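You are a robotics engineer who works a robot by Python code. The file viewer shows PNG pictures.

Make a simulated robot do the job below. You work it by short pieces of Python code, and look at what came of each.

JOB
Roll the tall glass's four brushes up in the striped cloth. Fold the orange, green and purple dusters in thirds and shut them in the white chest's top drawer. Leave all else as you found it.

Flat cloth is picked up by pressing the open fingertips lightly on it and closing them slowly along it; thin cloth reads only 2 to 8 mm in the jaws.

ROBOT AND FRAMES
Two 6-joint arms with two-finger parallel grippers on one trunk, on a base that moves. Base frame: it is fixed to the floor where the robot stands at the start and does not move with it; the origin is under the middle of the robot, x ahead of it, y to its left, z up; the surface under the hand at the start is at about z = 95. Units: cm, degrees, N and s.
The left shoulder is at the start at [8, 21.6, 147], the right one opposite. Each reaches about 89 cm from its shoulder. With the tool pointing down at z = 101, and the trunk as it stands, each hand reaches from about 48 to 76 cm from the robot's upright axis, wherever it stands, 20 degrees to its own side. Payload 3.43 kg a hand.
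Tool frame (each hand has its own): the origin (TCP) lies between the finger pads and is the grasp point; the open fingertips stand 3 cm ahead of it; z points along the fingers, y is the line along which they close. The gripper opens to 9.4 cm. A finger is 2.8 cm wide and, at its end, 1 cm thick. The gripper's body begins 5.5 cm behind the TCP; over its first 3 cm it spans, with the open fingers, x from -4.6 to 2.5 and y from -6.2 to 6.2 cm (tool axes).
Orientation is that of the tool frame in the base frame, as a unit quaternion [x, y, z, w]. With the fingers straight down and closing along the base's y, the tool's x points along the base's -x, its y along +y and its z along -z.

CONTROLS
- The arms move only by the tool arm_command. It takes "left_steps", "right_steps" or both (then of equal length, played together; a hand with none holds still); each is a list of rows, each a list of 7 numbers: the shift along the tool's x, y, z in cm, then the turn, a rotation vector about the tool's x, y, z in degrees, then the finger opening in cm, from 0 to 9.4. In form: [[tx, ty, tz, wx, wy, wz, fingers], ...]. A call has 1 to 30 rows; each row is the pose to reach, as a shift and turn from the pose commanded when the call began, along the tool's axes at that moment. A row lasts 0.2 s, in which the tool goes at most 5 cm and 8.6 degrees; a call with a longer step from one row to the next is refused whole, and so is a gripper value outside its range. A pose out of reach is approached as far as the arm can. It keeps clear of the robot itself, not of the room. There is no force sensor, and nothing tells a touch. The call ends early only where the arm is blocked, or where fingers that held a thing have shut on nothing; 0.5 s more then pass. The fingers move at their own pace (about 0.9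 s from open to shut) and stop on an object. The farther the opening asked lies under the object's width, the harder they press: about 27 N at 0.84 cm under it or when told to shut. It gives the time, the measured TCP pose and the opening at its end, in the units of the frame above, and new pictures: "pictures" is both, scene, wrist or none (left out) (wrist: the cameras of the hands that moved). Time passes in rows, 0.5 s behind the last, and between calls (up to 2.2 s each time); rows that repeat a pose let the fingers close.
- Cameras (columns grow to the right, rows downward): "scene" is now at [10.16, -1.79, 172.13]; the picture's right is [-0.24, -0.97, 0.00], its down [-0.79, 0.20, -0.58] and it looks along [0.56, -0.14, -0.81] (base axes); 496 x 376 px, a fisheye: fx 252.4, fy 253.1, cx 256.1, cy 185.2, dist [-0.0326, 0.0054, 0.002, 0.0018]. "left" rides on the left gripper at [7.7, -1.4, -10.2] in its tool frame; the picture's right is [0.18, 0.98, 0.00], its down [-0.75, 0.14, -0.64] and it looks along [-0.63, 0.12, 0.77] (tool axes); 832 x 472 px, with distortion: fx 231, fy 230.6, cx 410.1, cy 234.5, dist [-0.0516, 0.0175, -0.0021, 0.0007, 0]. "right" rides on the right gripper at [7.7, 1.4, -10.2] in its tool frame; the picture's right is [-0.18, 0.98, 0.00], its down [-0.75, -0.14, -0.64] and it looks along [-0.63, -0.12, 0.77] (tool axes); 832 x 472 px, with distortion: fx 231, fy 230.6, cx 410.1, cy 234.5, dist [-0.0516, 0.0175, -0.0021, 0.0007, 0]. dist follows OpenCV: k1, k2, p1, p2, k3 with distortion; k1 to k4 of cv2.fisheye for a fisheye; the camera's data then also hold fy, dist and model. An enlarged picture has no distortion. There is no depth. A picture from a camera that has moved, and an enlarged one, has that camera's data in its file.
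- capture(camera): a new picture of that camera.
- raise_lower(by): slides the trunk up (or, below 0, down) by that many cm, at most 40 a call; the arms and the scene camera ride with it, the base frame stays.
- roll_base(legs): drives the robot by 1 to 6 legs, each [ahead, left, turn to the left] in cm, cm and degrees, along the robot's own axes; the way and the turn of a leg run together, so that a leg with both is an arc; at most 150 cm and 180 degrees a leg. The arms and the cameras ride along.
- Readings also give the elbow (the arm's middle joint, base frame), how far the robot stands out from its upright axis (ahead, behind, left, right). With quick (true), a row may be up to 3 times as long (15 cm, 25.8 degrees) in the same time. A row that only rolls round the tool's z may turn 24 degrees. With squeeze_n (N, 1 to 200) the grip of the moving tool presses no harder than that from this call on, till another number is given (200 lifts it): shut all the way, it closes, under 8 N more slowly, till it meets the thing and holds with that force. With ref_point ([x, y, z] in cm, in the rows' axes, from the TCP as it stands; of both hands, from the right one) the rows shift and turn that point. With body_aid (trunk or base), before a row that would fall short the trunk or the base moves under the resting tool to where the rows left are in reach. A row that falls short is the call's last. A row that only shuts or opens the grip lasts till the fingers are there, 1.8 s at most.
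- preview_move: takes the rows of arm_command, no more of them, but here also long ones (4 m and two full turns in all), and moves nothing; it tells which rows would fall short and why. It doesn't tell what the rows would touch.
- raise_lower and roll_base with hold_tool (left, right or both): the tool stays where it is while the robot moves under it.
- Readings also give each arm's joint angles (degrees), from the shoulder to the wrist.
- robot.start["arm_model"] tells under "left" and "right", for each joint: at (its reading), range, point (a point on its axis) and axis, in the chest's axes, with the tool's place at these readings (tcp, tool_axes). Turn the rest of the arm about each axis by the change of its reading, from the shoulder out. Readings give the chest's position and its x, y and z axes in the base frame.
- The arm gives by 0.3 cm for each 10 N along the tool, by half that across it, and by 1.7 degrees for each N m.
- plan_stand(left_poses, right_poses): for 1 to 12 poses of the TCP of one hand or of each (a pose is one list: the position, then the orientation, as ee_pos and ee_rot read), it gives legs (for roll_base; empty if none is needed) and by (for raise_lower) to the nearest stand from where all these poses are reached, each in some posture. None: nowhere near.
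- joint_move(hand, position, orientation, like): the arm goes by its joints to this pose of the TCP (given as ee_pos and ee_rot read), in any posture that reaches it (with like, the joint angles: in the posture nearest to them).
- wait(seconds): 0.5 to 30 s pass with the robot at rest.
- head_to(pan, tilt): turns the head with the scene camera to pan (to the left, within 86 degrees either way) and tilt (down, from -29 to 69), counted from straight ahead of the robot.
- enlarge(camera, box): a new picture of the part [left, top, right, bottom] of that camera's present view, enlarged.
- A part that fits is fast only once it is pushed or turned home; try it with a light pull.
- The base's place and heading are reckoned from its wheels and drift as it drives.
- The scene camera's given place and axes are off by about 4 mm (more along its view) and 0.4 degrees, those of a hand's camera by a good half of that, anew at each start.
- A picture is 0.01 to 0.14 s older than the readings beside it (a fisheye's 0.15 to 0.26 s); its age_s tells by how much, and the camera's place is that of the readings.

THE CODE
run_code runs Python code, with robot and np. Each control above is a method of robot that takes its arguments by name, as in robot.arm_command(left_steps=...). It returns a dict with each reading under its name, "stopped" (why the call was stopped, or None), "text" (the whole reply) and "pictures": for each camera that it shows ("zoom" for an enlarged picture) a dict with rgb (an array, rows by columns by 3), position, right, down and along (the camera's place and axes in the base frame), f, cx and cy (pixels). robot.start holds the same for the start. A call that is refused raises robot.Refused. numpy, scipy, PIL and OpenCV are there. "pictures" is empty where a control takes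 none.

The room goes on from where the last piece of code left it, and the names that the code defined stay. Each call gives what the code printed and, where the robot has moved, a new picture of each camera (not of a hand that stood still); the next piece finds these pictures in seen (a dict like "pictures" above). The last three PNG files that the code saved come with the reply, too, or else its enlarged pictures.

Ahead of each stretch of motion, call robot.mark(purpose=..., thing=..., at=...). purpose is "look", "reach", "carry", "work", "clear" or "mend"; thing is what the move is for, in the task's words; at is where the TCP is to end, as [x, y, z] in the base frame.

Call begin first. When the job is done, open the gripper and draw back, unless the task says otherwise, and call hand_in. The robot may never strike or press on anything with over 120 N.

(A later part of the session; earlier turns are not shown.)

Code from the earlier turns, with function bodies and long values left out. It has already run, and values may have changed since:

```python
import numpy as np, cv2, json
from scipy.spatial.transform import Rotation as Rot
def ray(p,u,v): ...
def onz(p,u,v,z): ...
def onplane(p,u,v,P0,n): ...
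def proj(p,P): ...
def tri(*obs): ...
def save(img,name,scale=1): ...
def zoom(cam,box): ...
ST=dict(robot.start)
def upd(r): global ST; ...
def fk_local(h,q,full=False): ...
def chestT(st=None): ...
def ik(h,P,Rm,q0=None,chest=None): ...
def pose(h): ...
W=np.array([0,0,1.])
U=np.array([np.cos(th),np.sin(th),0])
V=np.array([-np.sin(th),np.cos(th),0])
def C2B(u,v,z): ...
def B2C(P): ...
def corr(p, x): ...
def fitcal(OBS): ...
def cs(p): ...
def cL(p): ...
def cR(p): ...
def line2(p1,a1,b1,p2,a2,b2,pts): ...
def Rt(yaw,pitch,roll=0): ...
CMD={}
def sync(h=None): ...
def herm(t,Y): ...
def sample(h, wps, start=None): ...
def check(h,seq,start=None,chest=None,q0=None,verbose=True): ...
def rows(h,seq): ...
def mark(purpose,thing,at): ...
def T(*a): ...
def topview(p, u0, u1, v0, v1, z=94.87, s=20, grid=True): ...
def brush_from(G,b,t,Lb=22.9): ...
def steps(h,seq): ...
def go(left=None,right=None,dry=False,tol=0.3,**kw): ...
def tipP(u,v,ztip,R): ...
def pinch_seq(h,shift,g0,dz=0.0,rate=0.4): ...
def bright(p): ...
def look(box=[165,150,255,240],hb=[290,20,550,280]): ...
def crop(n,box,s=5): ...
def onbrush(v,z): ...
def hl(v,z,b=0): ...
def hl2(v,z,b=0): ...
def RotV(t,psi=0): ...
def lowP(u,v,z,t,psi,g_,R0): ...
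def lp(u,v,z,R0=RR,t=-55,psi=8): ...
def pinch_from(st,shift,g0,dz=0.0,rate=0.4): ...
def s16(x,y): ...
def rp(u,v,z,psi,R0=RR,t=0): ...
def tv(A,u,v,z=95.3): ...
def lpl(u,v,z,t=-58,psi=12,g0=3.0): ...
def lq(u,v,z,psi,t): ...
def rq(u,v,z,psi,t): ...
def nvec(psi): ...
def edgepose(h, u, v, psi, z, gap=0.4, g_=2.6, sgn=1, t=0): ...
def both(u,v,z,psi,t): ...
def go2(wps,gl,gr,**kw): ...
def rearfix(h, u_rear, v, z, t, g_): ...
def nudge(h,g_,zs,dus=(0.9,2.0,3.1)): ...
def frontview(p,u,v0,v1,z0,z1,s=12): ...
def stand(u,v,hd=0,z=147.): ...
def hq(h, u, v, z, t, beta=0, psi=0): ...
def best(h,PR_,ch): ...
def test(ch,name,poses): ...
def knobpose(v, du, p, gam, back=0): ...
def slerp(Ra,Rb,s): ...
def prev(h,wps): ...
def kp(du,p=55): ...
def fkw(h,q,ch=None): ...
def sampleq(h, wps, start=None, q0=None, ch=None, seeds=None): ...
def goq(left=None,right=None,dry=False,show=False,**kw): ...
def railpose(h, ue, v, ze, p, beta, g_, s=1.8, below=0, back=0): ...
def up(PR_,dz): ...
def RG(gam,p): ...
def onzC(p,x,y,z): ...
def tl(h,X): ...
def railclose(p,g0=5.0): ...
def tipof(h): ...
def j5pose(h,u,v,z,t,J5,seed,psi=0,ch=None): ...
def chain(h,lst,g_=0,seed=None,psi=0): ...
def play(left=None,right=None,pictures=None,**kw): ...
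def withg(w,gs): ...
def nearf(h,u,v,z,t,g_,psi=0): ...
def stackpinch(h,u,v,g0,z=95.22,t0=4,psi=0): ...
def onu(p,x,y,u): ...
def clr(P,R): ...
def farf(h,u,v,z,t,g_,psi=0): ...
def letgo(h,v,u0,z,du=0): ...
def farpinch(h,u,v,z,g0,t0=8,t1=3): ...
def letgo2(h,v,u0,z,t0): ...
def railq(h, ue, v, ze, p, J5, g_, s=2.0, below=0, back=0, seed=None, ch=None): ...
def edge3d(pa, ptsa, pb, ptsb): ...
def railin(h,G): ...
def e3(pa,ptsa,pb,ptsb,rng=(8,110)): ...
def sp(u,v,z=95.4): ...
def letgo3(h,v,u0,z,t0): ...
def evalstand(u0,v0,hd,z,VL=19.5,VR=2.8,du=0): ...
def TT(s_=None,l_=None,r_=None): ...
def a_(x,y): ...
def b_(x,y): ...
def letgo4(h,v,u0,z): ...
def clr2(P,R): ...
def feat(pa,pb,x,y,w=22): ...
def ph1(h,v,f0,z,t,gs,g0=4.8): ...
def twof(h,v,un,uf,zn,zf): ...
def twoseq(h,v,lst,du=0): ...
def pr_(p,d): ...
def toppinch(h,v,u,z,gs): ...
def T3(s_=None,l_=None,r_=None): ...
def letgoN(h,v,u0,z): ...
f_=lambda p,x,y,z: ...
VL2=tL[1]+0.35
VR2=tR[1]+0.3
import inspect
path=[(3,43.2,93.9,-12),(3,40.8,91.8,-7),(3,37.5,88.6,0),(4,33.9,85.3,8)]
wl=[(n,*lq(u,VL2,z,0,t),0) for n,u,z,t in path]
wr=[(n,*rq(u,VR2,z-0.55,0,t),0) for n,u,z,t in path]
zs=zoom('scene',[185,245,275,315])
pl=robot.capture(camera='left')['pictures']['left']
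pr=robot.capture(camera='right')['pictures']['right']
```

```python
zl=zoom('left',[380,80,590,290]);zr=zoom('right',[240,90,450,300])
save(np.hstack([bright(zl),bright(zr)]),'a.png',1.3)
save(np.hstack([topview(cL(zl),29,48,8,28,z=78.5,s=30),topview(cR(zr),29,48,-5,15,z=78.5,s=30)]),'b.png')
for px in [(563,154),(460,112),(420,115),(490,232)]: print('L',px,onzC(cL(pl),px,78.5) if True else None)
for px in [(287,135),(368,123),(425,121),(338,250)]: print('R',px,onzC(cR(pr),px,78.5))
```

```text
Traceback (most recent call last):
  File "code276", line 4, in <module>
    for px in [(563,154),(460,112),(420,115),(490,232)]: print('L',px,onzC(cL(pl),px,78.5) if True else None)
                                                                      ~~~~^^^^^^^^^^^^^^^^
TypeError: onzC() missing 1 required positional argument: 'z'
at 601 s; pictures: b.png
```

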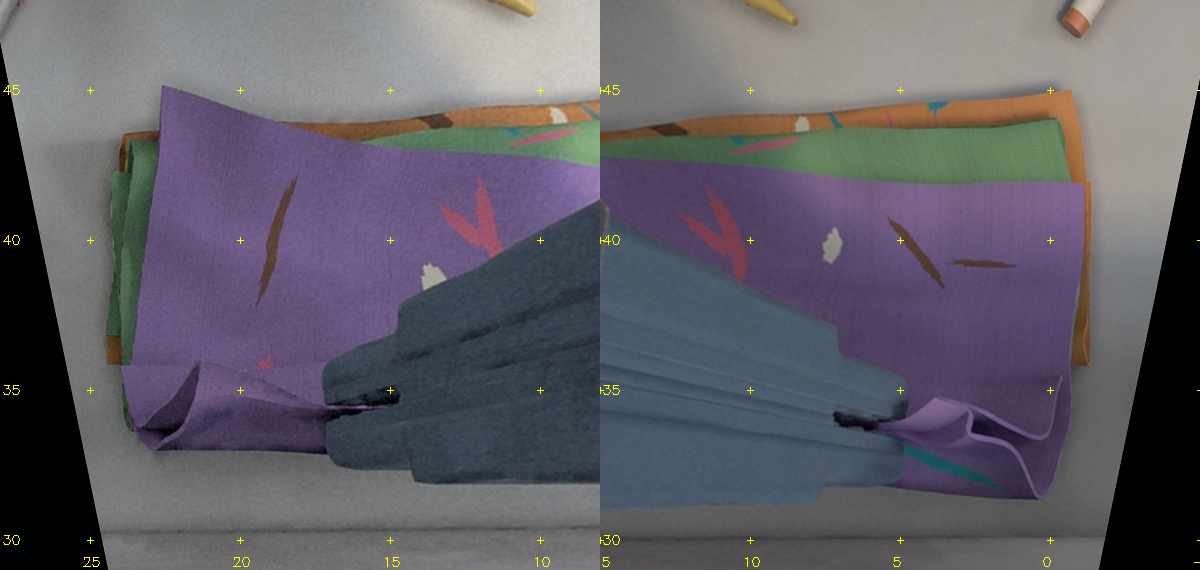

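```python
zl=zoom('left',[385,90,485,190]);zr=zoom('right',[350,100,450,200])
save(np.hstack([bright(zl),bright(zr)]),'a.png',1.3)
print(B2C(zl['position']),B2C(zr['position']))
```

```text
[34.24 27.33 98.3 ] [34.33 -4.73 97.89]
at 601 s; pictures: none, as the robot has not moved
```

View /tmp/a.png

```text
The path /tmp/a.png does not exist. Please provide a valid path.
```

```python
save(np.hstack([bright(zl),bright(zr)]) if zl['rgb'].shape[0]==zr['rgb'].shape[0] else bright(zl),'c1.png',1.3)
print(zl['rgb'].shape)
```

```text
(474, 832, 3)
at 601 s; pictures: none, as the robot has not moved
```

```python
save(np.vstack([bright(zl),bright(zr)]),'c2.png')
```

```text
at 601 s; pictures: c2.png
```

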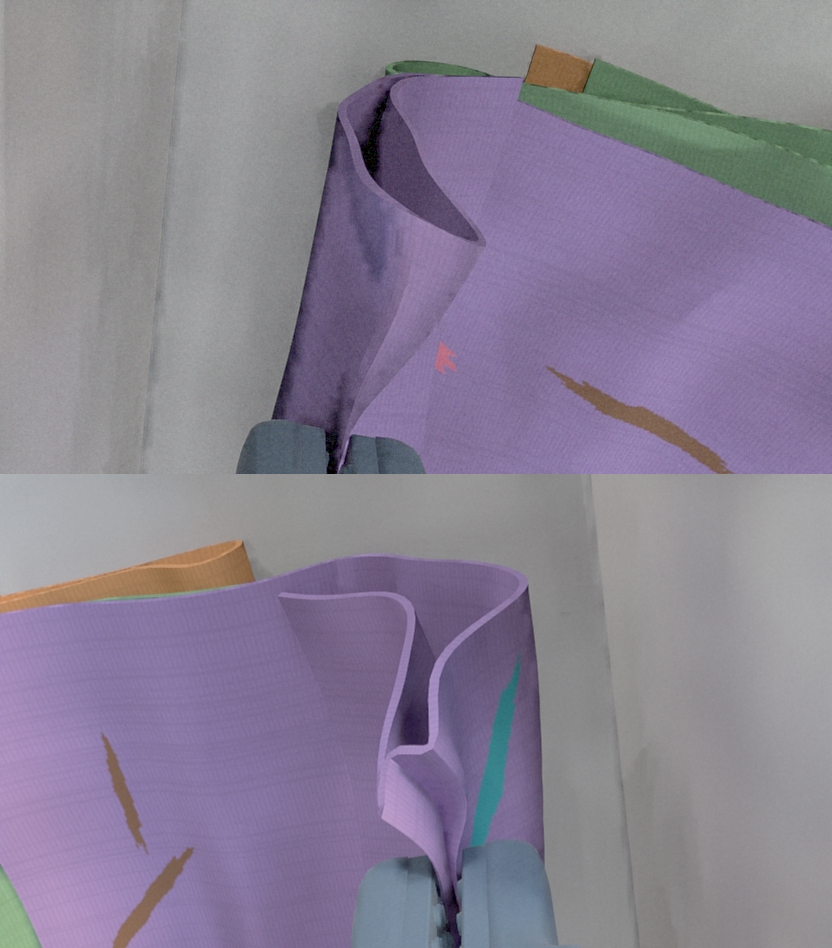

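```python
print(RotV(0,-5)@U, U, V)
pL=[(3,34.2,19.6,87.6,-1,8),(2,36.2,19.4,87.5,-3,7),(3,39.2,19.1,85.2,-5,4),(3,41.2,18.85,82.2,-5,0),(2,41.6,18.8,80.4,-5,-3)]
pR=[(3,33.3,3.3,87.1,-1,8),(2,34.8,3.1,86.9,-3,7),(3,37.7,2.8,84.7,-5,4),(3,39.6,2.6,81.9,-5,0),(2,40.0,2.55,80.4,-5,-3)]
wl=[(n,*lq(u,v,z,ps,t),0) for n,u,v,z,ps,t in pL]
wr=[(n,*rq(u,v,z,ps,t),0) for n,u,v,z,ps,t in pR]
go(left=wl,right=wr,dry=True)
for h,w in(('left',wl),('right',wr)):
    print([tuple(map(float,clr2(p,r))) for p,r,g in sample(h,w)])
```

```text
[ 0.99 -0.15  0.  ] [ 1.   -0.07  0.  ] [0.07 1.   0.  ]
left n 13 step 1.3 cm 1.9 deg, ik err 0.00, joint step 4 
   qmin [ -21.   -9.    0.   93.    0. -109.  -75.] qmax [-20.  -3.   0. 110.   4. -86. -68.] end [-21.  -4.   0.  93.   0. -86. -75.] 
   elbow end [ 13.  30. 108.] min z elbow/wrist 108.0 104.0
right n 13 step 1.3 cm 1.9 deg, ik err 0.00, joint step 3 
   qmin [ -29.   -7.    0.   93.   -1. -107.  -60.] qmax [-26.  -3.   0. 108.   5. -86. -58.] end [-26.  -4.   0.  93.  -1. -86. -59.] 
   elbow end [ 10. -13. 108.] min z elbow/wrist 108.0 104.0
[(7.2, 3.2), (7.2, 4.2), (7.1, 4.8), (6.3, 5.1), (5.2, 5.7), (4.2, 6.0), (3.2, 6.2), (2.4, 6.3), (1.7, 6.2), (1.3, 6.3), (1.1, 6.3), (1.2, 6.2), (1.3, 6.1)]
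[(7.3, 2.6), (7.7, 3.4), (7.9, 3.9), (7.3, 4.0), (6.4, 4.3), (5.5, 4.4), (4.5, 4.6), (3.7, 4.9), (3.1, 4.8), (2.7, 4.8), (2.5, 4.8), (2.6, 4.8), (2.8, 4.7)]
at 601 s; pictures: none, as the robot has not moved
```

```python
mark('work','purple duster',C2B(41.6,18.8,83.4))
r=go(left=wl,right=wr)
zs=zoom('scene',[185,245,275,315])
save(topview(cs(zs),29,48,-5,28,z=78.8,s=30),'b.png')
zl=zoom('left',[290,80,500,260]);zr=zoom('right',[330,80,540,260])
save(np.vstack([bright(zl),bright(zr)]),'a.png')
```

```text
left tip [41.73 18.48 80.42] err [ 0.09 -0.31  0.01] rot err [-0.33 -0.22  0.16] grip 0.18 q [-21.  -4.  93.   0. -86. -74.]
right tip [40.07  2.31 80.36] err [ 0.06 -0.24 -0.04] rot err [-0.1   0.16 -0.14] grip 0.26 q [-26.  -4.  93.  -1. -86. -59.]
at 604 s; pictures: scene, right, left, b.png, a.png
```

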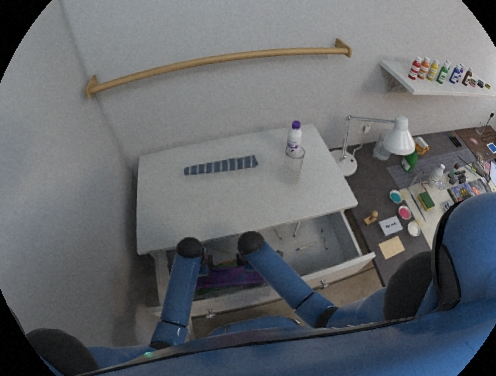

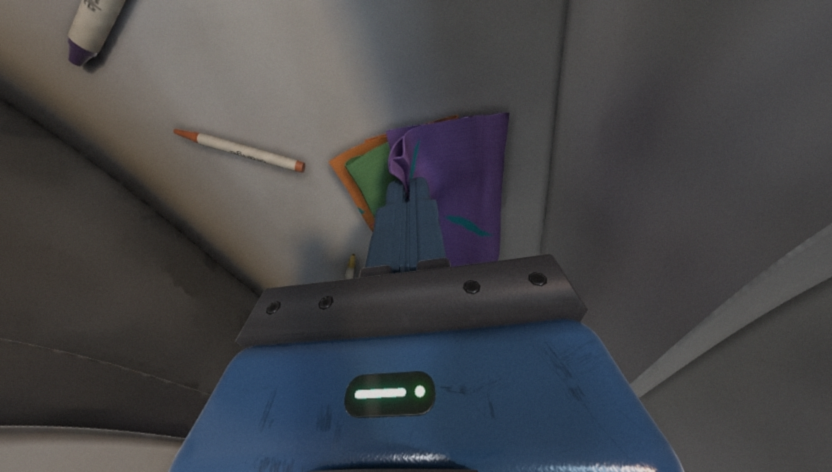

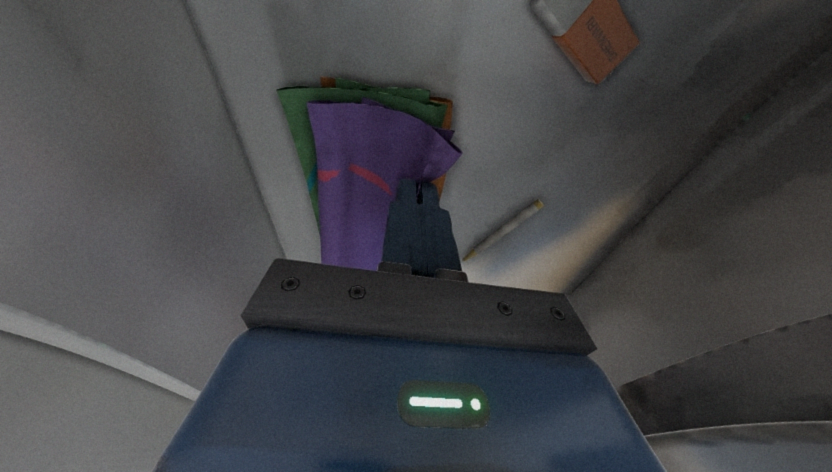

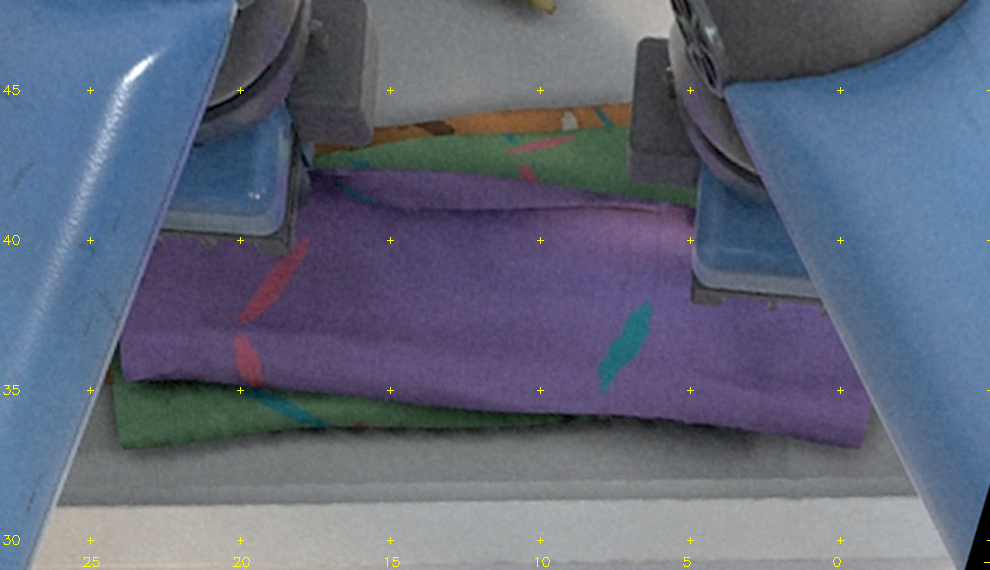

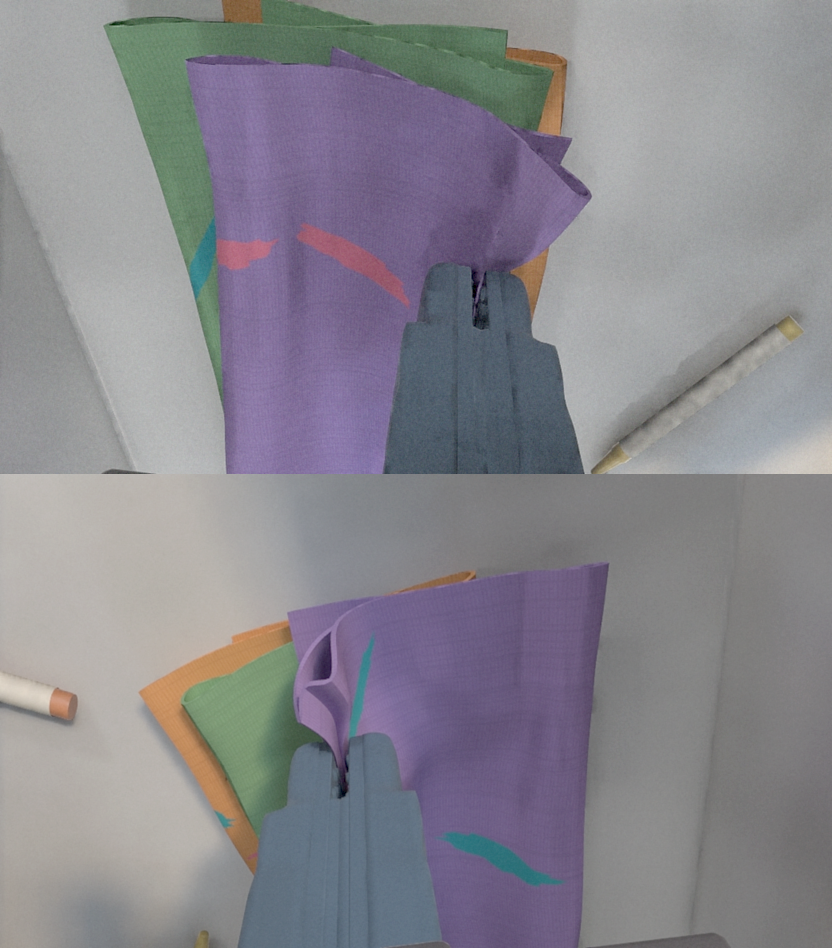

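```python
save(np.hstack([topview(cL(zl),31,48,12,27,z=78.7,s=30),topview(cR(zr),31,48,-5,10,z=78.7,s=30)]),'b.png')
for nm,px in [('near',(188,60)),('flaphem',(332,48)),('bot hem',(571,139)),('edge',(591,198))]: print('L',nm,onzC(cL(zl),*px,78.7))
for nm,px in [('near',(608,89)),('bot hem',(288,138))]: print('R',nm,onzC(cR(zr),*px,78.7))
zl2=zoom('left',[330,85,470,165]);zr2=zoom('right',[375,100,515,180])
save(np.vstack([bright(zl2),bright(zr2)]),'a.png')
```

```text
L near [35.57 23.15 78.7 ]
L flaphem [38.58 23.66 78.7 ]
L bot hem [44.1  22.29 78.7 ]
L edge [44.94 20.93 78.7 ]
R near [33.25 -0.82 78.7 ]
R bot hem [40.49 -1.67 78.7 ]
at 604 s; pictures: b.png, a.png
```

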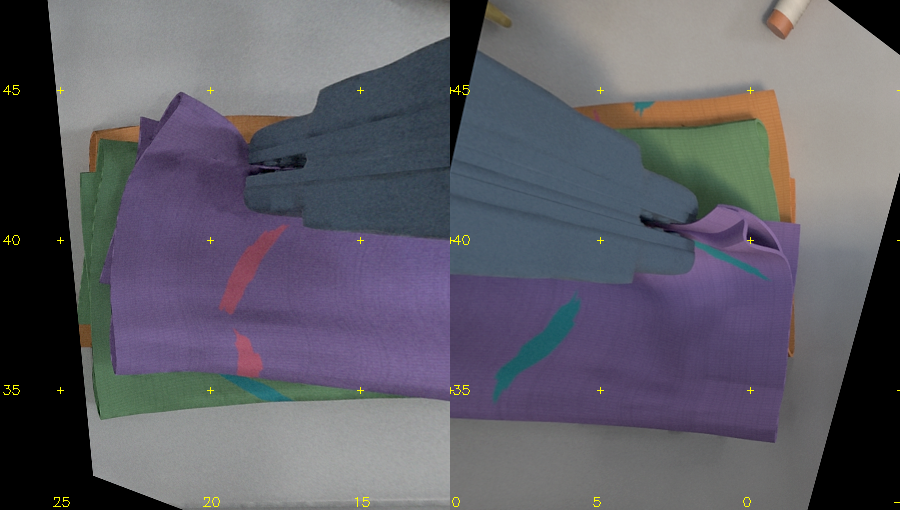

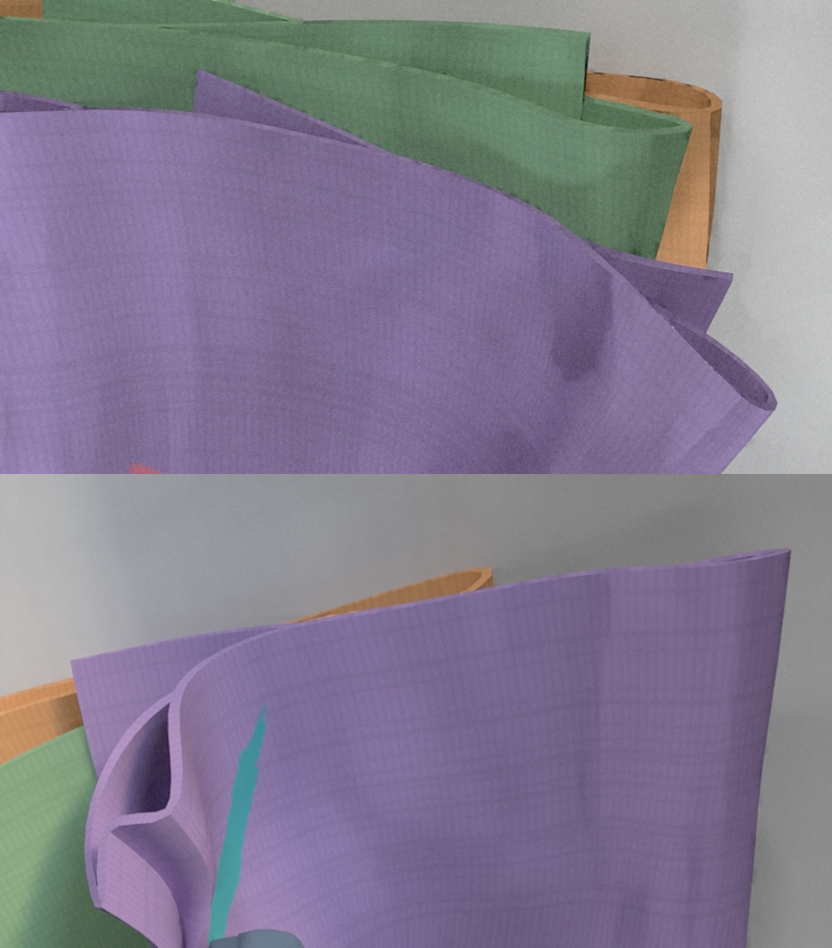

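```python
def rel(h,u0,v):
    ps=-5
    return [(1,*nearf(h,u0-0.15,v,80.1,-6,0.9,ps),1.9),(2,*nearf(h,u0+0.05,v,79.9,-10,2.2,ps),2.4),(3,*nearf(h,u0+1.2,v-0.1,79.65,-16,2.4,ps),2.4),(3,*nearf(h,u0+0.9,v-0.1,83.0,-16,2.4,ps),2.4),(3,*nearf(h,u0-1.6,v+(0.5 if h=='left' else -0.5),91,-12,2.4,-3),2.4),(3,*nearf(h,u0-2.5,v+(3 if h=='left' else -4),98,-8,2.4,0),2.4)]
wl=rel('left',41.6,18.8);wr=rel('right',40.0,2.55)
go(left=wl,right=wr,dry=True)
for h,w in(('left',wl),('right',wr)):
    print([tuple(map(float,clr2(p,r))) for p,r,g in sample(h,w)])
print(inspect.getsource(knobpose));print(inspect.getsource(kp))
import linecache
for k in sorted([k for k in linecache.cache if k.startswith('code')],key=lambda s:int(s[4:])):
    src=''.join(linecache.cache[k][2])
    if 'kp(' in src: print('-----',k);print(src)
```

```text
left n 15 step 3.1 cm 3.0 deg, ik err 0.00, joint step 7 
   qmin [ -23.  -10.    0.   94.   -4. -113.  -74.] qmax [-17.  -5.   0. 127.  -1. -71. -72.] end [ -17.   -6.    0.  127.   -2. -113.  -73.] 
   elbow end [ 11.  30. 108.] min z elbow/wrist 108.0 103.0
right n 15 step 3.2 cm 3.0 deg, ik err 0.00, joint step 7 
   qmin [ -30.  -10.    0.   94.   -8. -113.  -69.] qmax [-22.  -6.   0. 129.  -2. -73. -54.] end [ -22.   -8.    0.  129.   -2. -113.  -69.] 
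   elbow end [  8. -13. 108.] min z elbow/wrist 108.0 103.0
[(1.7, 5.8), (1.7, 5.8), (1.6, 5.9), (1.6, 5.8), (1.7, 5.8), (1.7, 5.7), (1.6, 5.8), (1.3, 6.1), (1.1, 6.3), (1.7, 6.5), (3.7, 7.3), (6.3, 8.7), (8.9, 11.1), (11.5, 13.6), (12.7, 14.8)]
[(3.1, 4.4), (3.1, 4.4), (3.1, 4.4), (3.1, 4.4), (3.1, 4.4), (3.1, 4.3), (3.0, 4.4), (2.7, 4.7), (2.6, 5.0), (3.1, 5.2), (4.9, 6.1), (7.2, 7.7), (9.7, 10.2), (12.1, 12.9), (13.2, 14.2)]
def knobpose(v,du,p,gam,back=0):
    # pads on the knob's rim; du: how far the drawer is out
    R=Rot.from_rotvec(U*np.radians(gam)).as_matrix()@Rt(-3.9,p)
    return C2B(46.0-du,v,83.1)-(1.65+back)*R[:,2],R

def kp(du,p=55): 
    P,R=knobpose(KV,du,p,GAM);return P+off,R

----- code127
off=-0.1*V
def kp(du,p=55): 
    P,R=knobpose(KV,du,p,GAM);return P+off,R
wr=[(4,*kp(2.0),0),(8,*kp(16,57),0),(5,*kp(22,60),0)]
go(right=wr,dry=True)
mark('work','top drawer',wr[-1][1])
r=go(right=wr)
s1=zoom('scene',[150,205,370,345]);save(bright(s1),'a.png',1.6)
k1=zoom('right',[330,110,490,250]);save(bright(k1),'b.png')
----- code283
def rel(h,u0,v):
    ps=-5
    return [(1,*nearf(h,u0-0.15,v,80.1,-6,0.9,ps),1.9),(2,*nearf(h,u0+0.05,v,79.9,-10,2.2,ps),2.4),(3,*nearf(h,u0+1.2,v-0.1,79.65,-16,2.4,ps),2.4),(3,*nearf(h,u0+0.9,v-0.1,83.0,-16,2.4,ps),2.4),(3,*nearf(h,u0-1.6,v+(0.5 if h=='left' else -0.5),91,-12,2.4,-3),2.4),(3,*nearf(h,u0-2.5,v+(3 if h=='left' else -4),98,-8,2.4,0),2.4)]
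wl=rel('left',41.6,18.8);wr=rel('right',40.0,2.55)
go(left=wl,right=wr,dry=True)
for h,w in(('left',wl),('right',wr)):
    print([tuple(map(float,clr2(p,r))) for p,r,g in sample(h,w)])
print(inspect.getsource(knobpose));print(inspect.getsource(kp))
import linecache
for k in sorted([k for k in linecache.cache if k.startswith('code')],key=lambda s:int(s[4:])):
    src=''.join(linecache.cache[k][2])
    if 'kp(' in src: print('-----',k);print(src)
at 604 s; pictures: none, as the robot has not moved
```

```python
wl=wl[:-1]+[(3,*nearf('left',38.8,22.5,96.5,-10,2.4,0),2.4)];wr=wr[:-1]+[(3,*nearf('right',37.0,-2.0,96.5,-10,2.4,0),2.4)]
mark('clear','purple duster',wl[-1][1])
r=go(left=wl,right=wr)
zs=zoom('scene',[185,245,275,315])
save(topview(cs(zs),29,48,-5,28,z=78.9,s=30),'b.png')
pl=robot.capture(camera='left')['pictures']['left'];pr=robot.capture(camera='right')['pictures']['right']
```

```text
left tip [40.04 22.16 96.72] err [ 0.03 -0.34  0.01] rot err [-0.15 -0.09  0.23] grip 2.44 q [ -17.   -9.  127.   -2. -108.  -73.]
right tip [38.22 -2.17 96.66] err [ 0.03 -0.18 -0.05] rot err [ 0.15 -0.04  0.08] grip 2.41 q [ -21.  -11.  129.   -3. -108.  -70.]
at 607 s; pictures: scene, right, left, b.png
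```

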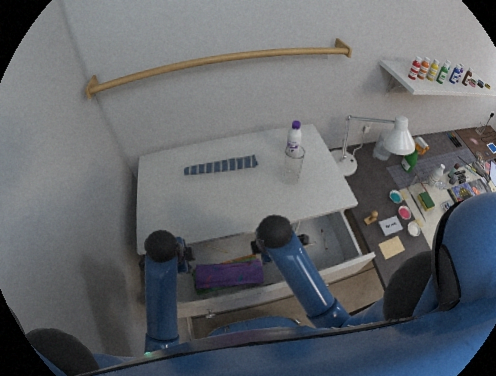

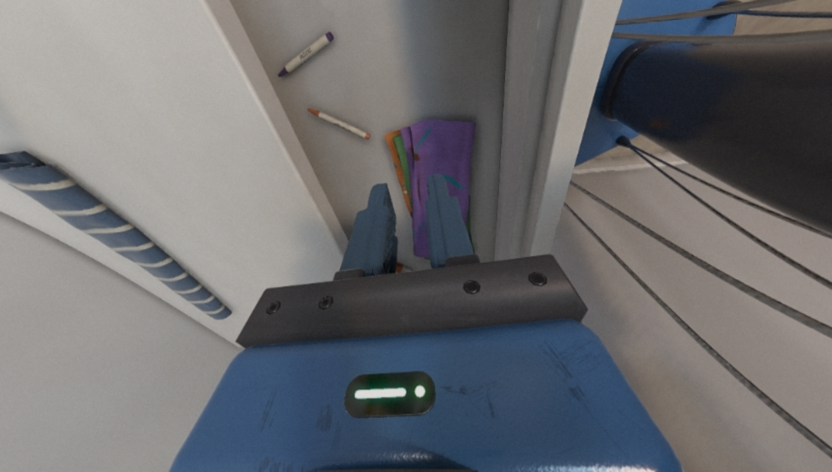

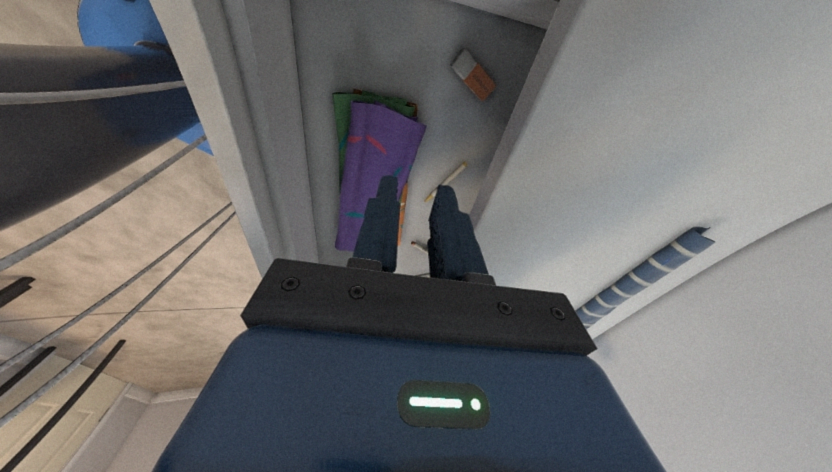

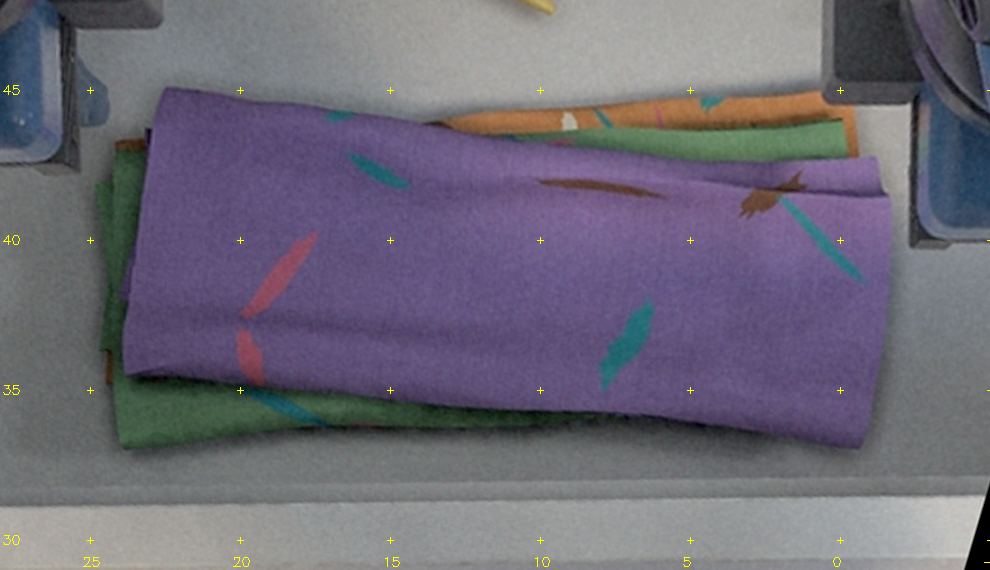

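```python
zl=zoom('left',[320,80,440,150]);zr=zoom('right',[375,108,485,172])
save(np.vstack([bright(zl),bright(zr)]),'a.png')
save(bright(zs),'c.png',1.5)
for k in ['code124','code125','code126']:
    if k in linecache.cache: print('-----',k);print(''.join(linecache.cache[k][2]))
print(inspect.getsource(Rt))
```

```text
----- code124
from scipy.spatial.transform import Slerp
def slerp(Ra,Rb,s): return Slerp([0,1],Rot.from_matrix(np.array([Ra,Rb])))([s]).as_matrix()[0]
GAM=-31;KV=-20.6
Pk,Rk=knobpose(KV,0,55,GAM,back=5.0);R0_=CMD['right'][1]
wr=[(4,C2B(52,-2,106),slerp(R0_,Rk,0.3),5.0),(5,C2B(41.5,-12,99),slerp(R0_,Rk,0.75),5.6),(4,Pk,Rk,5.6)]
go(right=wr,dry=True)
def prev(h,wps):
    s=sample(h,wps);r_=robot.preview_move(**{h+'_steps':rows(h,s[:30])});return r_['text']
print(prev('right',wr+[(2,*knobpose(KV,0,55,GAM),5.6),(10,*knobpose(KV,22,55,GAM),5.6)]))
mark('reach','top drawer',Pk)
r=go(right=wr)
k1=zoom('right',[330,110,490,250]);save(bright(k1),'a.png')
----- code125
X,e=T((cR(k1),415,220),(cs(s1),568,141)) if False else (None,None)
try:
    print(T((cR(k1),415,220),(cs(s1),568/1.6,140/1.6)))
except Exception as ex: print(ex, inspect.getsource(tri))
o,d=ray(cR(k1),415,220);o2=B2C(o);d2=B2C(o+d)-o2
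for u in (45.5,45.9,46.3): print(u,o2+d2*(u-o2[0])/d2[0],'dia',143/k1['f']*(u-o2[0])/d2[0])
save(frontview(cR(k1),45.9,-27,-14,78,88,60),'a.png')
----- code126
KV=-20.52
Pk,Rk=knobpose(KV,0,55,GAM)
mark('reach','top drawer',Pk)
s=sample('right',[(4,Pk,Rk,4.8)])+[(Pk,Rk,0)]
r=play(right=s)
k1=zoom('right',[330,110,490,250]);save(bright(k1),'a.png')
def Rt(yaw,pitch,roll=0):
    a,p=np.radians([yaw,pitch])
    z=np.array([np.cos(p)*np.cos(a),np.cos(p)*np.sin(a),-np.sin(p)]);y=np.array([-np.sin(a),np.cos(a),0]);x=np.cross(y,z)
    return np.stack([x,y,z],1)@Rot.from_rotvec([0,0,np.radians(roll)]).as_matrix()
at 607 s; pictures: a.png, c.png
```

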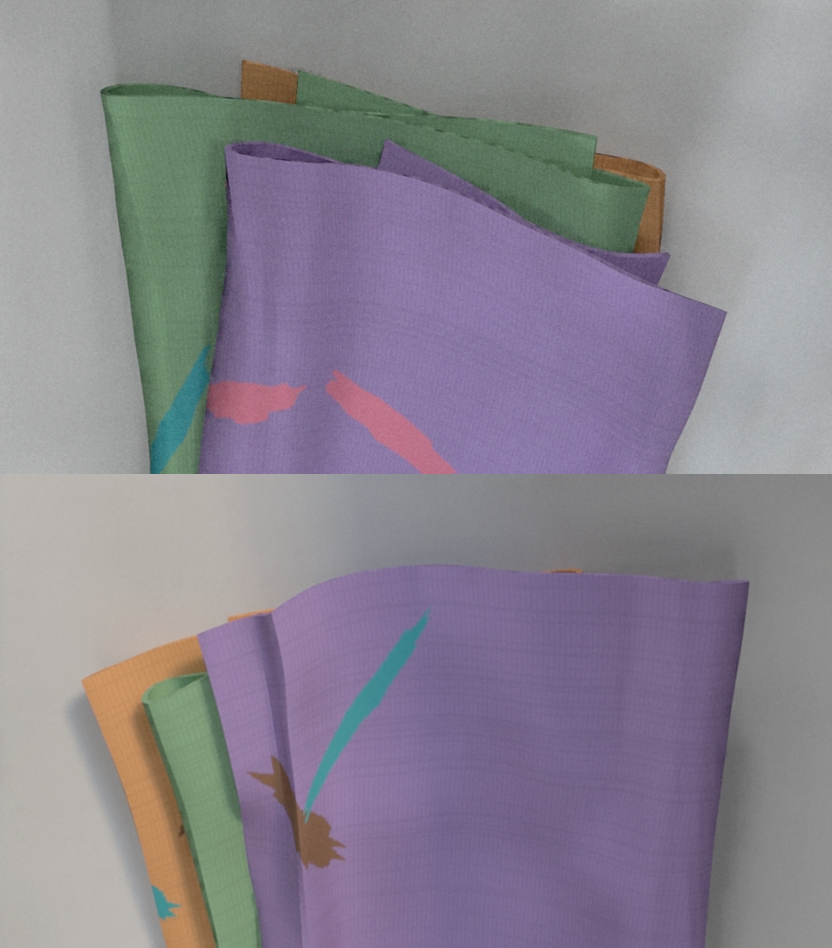

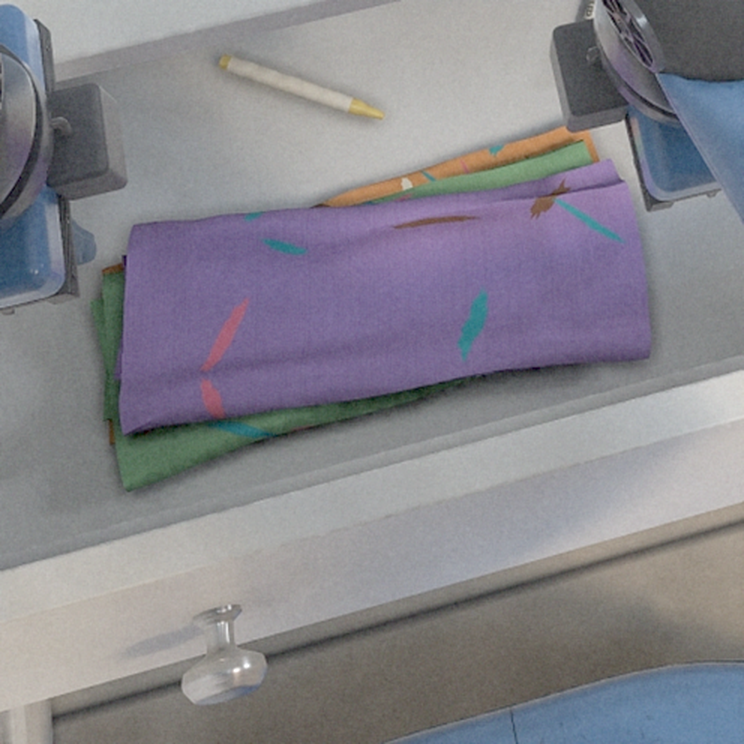

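```python
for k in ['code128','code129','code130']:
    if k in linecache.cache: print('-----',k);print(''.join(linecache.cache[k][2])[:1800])
print(ST['right_joint angles'],ST['chest position'],B2C(ST['chest position']))
s1=zoom('scene',[290,250,380,320]);save(bright(s1),'a.png',1.5)
print(proj(cs(robot.capture(camera='scene')['pictures']['scene']),np.array([C2B(24,-20.52,83.15),C2B(24,19.8,83.15)])))
```

```text
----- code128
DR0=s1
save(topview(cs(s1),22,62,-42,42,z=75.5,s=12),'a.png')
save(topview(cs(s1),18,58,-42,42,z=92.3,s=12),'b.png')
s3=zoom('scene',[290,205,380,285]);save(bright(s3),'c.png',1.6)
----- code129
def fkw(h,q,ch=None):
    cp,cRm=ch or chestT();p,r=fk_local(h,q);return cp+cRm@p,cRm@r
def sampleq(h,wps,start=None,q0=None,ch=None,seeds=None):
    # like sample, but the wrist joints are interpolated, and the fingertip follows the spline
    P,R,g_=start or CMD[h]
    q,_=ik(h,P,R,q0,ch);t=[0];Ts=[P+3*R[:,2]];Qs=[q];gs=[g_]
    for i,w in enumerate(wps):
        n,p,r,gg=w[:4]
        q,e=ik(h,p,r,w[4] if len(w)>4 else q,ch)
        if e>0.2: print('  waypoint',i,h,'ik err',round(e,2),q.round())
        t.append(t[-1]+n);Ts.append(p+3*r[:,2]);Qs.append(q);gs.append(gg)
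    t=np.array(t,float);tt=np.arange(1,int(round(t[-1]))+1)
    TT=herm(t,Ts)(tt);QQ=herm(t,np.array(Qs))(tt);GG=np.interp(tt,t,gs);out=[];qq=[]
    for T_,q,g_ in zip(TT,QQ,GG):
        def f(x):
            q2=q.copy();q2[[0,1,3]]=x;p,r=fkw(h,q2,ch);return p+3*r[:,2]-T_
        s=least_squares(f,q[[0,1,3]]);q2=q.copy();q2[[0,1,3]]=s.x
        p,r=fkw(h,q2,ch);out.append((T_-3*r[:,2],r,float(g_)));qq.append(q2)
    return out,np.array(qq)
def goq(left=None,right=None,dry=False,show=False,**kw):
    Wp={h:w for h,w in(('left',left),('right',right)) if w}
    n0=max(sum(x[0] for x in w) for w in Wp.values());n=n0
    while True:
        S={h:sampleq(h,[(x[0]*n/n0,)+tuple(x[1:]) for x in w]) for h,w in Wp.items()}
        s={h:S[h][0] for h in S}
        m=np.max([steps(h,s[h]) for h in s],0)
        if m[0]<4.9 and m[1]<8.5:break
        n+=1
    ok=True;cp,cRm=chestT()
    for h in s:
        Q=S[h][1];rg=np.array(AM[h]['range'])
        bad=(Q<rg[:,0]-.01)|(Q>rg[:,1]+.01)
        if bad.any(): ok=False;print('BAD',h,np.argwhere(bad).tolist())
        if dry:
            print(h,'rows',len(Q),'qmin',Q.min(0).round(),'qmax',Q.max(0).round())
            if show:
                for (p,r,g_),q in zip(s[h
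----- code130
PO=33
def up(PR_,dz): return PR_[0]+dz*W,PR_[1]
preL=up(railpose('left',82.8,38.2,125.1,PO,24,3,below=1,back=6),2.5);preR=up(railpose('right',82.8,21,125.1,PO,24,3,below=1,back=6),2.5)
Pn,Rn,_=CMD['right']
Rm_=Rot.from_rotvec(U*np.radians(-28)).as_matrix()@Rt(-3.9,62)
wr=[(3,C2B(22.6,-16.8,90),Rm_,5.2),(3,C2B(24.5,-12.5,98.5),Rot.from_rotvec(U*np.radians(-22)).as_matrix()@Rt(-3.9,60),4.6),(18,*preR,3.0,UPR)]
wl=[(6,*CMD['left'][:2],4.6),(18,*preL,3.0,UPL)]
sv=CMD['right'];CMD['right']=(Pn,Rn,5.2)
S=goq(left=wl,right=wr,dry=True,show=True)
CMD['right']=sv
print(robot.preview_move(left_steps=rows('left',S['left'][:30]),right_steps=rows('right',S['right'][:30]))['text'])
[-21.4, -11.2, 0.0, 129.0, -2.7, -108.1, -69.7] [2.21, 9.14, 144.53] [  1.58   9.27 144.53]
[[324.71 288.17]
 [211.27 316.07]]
at 607 s; pictures: a.png
```

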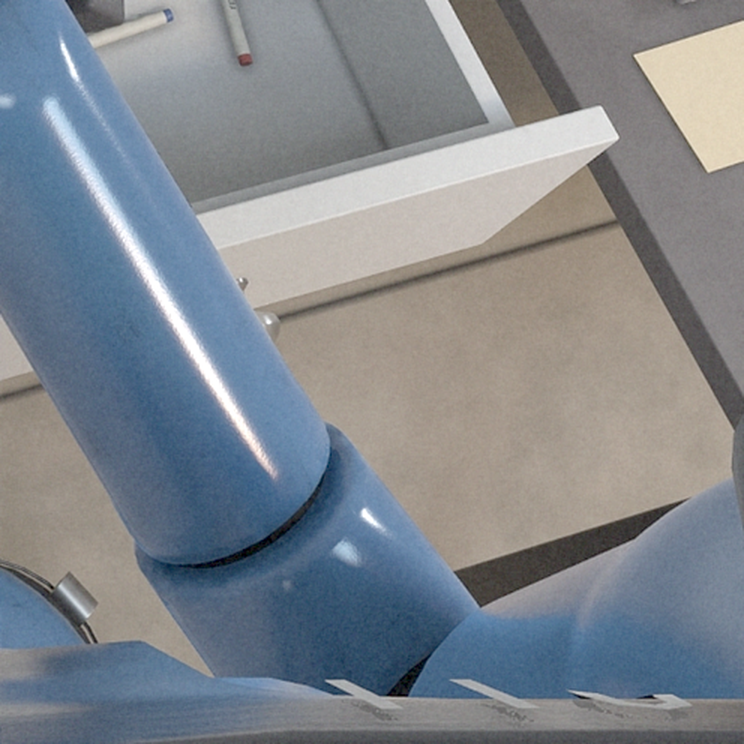

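```python
Ra=Rot.from_rotvec(U*np.radians(-22)).as_matrix()@Rt(-3.9,60)
Rm_=Rot.from_rotvec(U*np.radians(-28)).as_matrix()@Rt(-3.9,62)
R0_=CMD['right'][1]
Pk,Rk=kp(22,60)
wr=[(5,C2B(31.5,-7.0,100.0),slerp(R0_,Ra,0.5),4.0),(5,C2B(24.0,-12.8,98.0),Ra,5.4),(3,C2B(22.2,-17.0,89.6),Rm_,5.6)]
go(right=wr,dry=True)
S=sample('right',wr+[(3,Pk,Rk,5.6)])
for p,r_,g_ in S:
    tips=[B2C(p+r_@[x,y,3]) for x in(-1.4,1.4) for y in(-g_/2-1,g_/2+1)]
    tips=np.array(tips);print(B2C(p),'tips umax %.1f zmin %.1f'%(tips[:,0].max(),tips[:,2].min()),'wrist',B2C(p-20.5*r_[:,2]))
print(robot.preview_move(right_steps=rows('right',S))['text'])
S2=sample('right',wr+[(3,Pk,Rk,5.6),(4,*kp(16,57),0),(6,*kp(0,55),0)])
print(robot.preview_move(right_steps=rows('right',S2))['text'])
check('right',S2)[:3]
```

```text
right n 18 step 3.1 cm 8.3 deg, ik err 0.00, joint step 14 
   qmin [ -56.  -49.    0.  123.  -39. -107.  -68.] qmax [-22. -12.   0. 142.  -3. -80.  54.] end [-51. -49.   0. 123. -39. -80.  54.] 
   elbow end [ -8. -31. 118.] min z elbow/wrist 108.0 106.0
[37.24 -2.4  99.7 ] tips umax 40.2 zmin 96.3 wrist [ 33.27  -2.72 119.81]
[36.14 -3.28 99.78] tips umax 39.5 zmin 96.2 wrist [ 31.16  -3.42 119.67]
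[34.64 -4.49 99.88] tips umax 38.4 zmin 96.1 wrist [ 28.37  -4.17 119.39]
[33.01 -5.8  99.96] tips umax 37.0 zmin 96.0 wrist [ 25.5   -4.77 119.01]
[ 31.5  -7.  100. ] tips umax 35.6 zmin 95.9 wrist [ 23.05  -5.18 118.59]
[29.99 -8.09 99.91] tips umax 34.0 zmin 95.7 wrist [ 20.79  -5.41 118.03]
[28.29 -9.21 99.65] tips umax 32.1 zmin 95.3 wrist [ 18.48  -5.45 117.26]
[ 26.6  -10.36  99.24] tips umax 29.9 zmin 94.9 wrist [ 16.44  -5.45 116.35]
[ 25.11 -11.56  98.69] tips umax 28.0 zmin 94.3 wrist [ 14.85  -5.62 115.41]
[ 24.  -12.8  98. ] tips umax 26.7 zmin 93.6 wrist [ 13.75  -6.15 114.46]
[ 23.14 -14.2   95.97] tips umax 25.8 zmin 91.4 wrist [ 13.06  -6.92 112.27]
[ 22.44 -15.69  92.57] tips umax 25.1 zmin 87.9 wrist [ 12.68  -7.71 108.74]
[ 22.2 -17.   89.6] tips umax 24.8 zmin 84.9 wrist [ 12.58  -8.5  105.58]
[ 22.49 -18.25  87.27] tips umax 25.2 zmin 82.5 wrist [ 12.68  -9.43 102.96]
[ 22.94 -19.39  85.21] tips umax 25.6 zmin 80.4 wrist [ 12.84 -10.33 100.58]
[ 23.17 -19.88  84.32] tips umax 25.9 zmin 79.5 wrist [ 12.92 -10.74  99.54]
every row is in reach
every row is in reach
right n 26 step 3.8 cm 11.3 deg, ik err 0.00, joint step 19 
   qmin [ -57.  -49.    0.   95.  -48. -107.  -66.] qmax [ -2. -13.   0. 142.  -3. -45.  54.] end [ -2. -16.   0.  95. -38. -47.  11.] 
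   elbow end [  2. -13. 109.] min z elbow/wrist 108.0 99.0
at 607 s; pictures: scene
```

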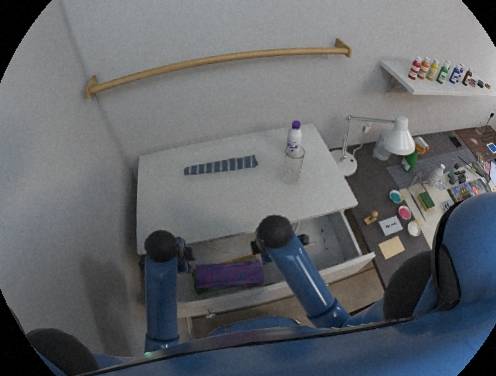

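```python
wr=[(6,C2B(31.3,-7.0,100.6),slerp(R0_,Ra,0.5),4.0),(6,C2B(23.5,-13.0,98.6),Ra,5.4),(4,C2B(22.2,-17.2,89.3),Rm_,5.6)]
mark('reach','top drawer',wr[-1][1])
r=go(right=wr)
k1=zoom('right',[330,100,490,250]);save(bright(k1),'a.png')
save(frontview(cR(k1),23.9,-27,-14,78,88,60),'b.png')
```

```text
right tip [ 23.56 -18.55  86.91] err [-0.06 -0.1  -0.06] rot err [-0.19 -0.05  0.04] grip 5.62 q [-50. -49. 122. -40. -78.  53.]
at 611 s; pictures: scene, right, a.png, b.png
```

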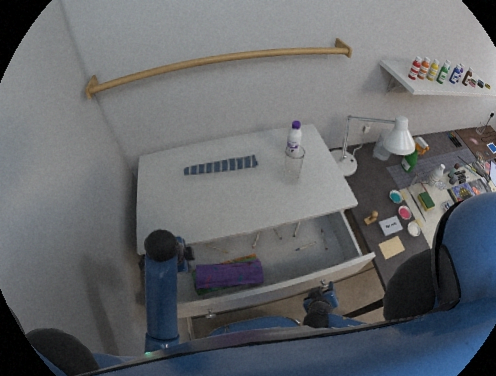

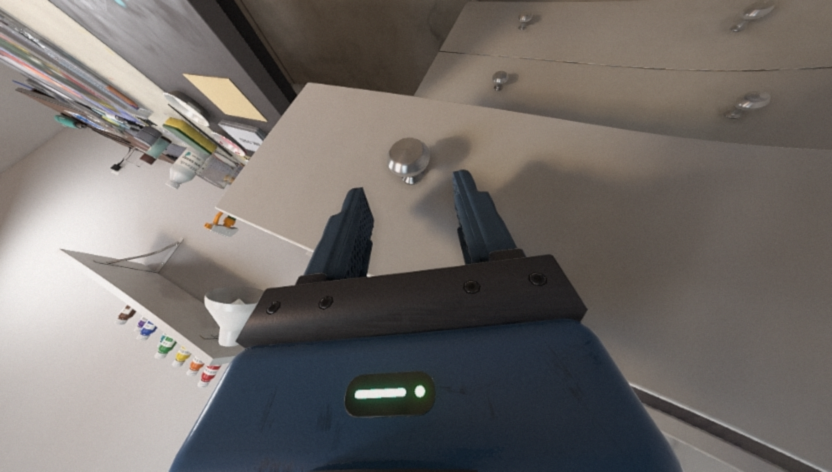

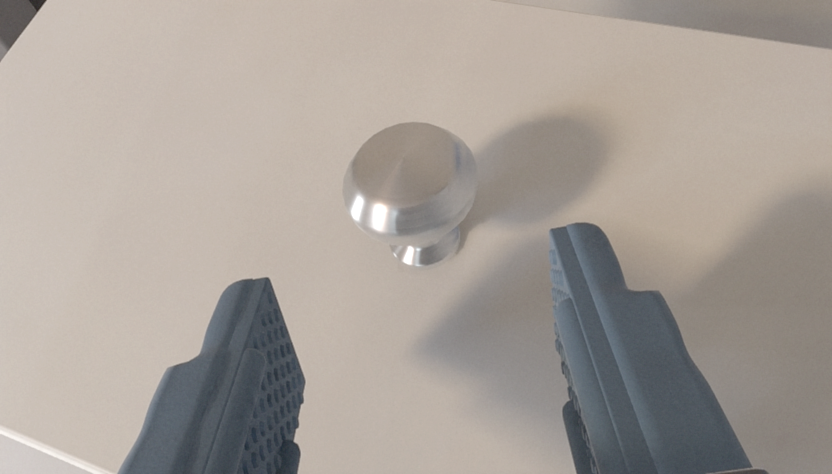

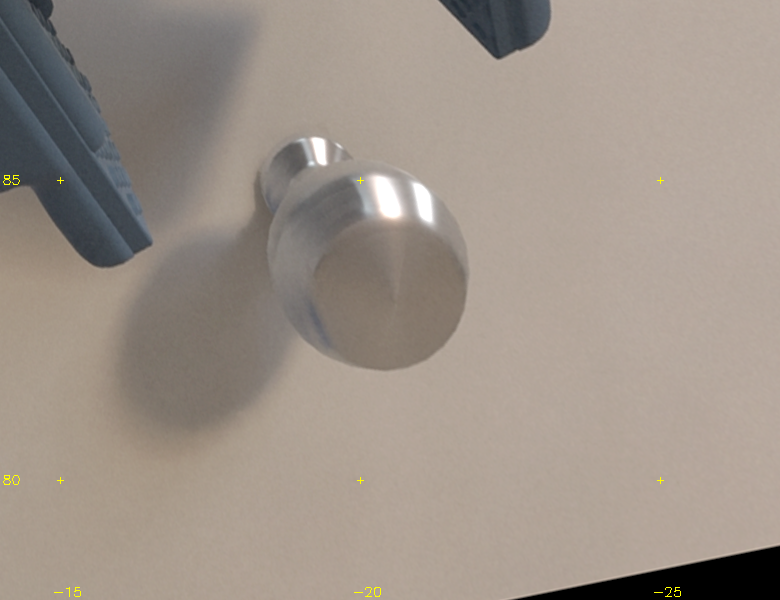

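```python
s1=zoom('scene',[305,268,345,308]);save(bright(s1),'a.png',1.4)
c=B2C(cR(k1)['position']);print('cam',c)
for nm,(v,z),us in [('face',(-20.52,83.1),(23.6,23.9,24.2)),('rim',(-20.13,83.6),(24.0,24.4)),('base',(-19.12,85.0),(26.4,26.7,27.0))]:
    p=np.array([23.9,v,z])
    for u in us: print(nm,c+(p-c)*(u-c[0])/(23.9-c[0]))
px=proj(cs(s1),np.array([C2B(24.0,-20.3,83.35),C2B(24.4,-20.52,83.15),C2B(26.7,-20.52,83.15)])) if 'dist' in s1 else None
q=cs(s1)
for P_ in [C2B(24.0,-20.3,83.35),C2B(24.4,-20.52,83.15),C2B(26.7,-20.52,83.15)]:
    d=P_-q['position'];print(np.array([d@q['right'],d@q['down']])/(d@q['along'])*q['f']*1.4+np.array([q['cx'],q['cy']])*1.4)
```

```text
cam [ 10.41 -13.38  93.32]
face [ 23.6  -20.36  83.33]
face [ 23.9  -20.52  83.1 ]
face [ 24.2  -20.68  82.87]
rim [ 24.   -20.18  83.53]
rim [ 24.4  -20.38  83.24]
base [ 26.4  -20.18  83.46]
base [ 26.7  -20.31  83.27]
base [ 27.   -20.44  83.09]
[321.96 329.13]
[321.77 315.52]
[292.43 240.48]
at 611 s; pictures: a.png
```

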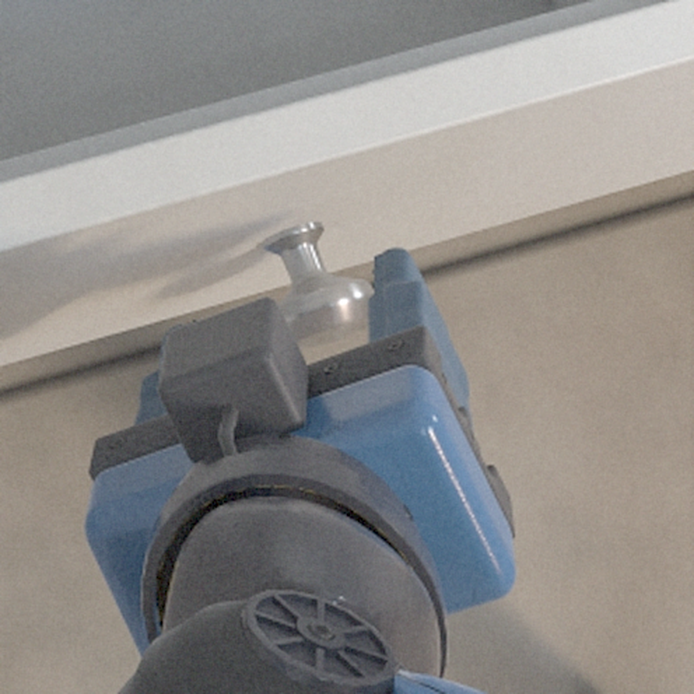

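```python
def kp2(du,p): 
    P,R=kp(du,p);return P+0.2*V+0.05*W,R
Pk,Rk=kp2(21.8,60)
mark('reach','top drawer',Pk)
s=sample('right',[(4,Pk,Rk,4.9)])+[(Pk,Rk,0)]
r=play(right=s)
print(r['right_grip_width'])
if 2.8<r['right_grip_width']<3.7:
    wr=[(5,*kp2(18.5,58.5),0),(8,*kp2(6,55.5),0),(5,*kp2(0.9,55),0),(3,*kp2(-0.2,55),0)]
    mark('work','top drawer',wr[-1][1])
    r=go(right=wr)
k1=zoom('right',[250,60,570,260]);save(bright(k1),'a.png')
s1=zoom('scene',[130,180,380,330]);save(bright(s1),'b.png',1.6)
```

```text
right tip [ 24.87 -21.22  82.15] err [-0.02 -0.19 -0.  ] rot err [-0.36 -0.01  0.22] grip 3.4 q [-24. -46. 110. -48. -56.  40.]
3.4
right tip [ 46.53 -21.03  82.17] err [-0.44 -0.   -0.03] rot err [-0.21  0.39  0.07] grip 3.4 q [ -3. -16.  95. -38. -47.  11.]
at 618 s; pictures: scene, right, a.png, b.png
```

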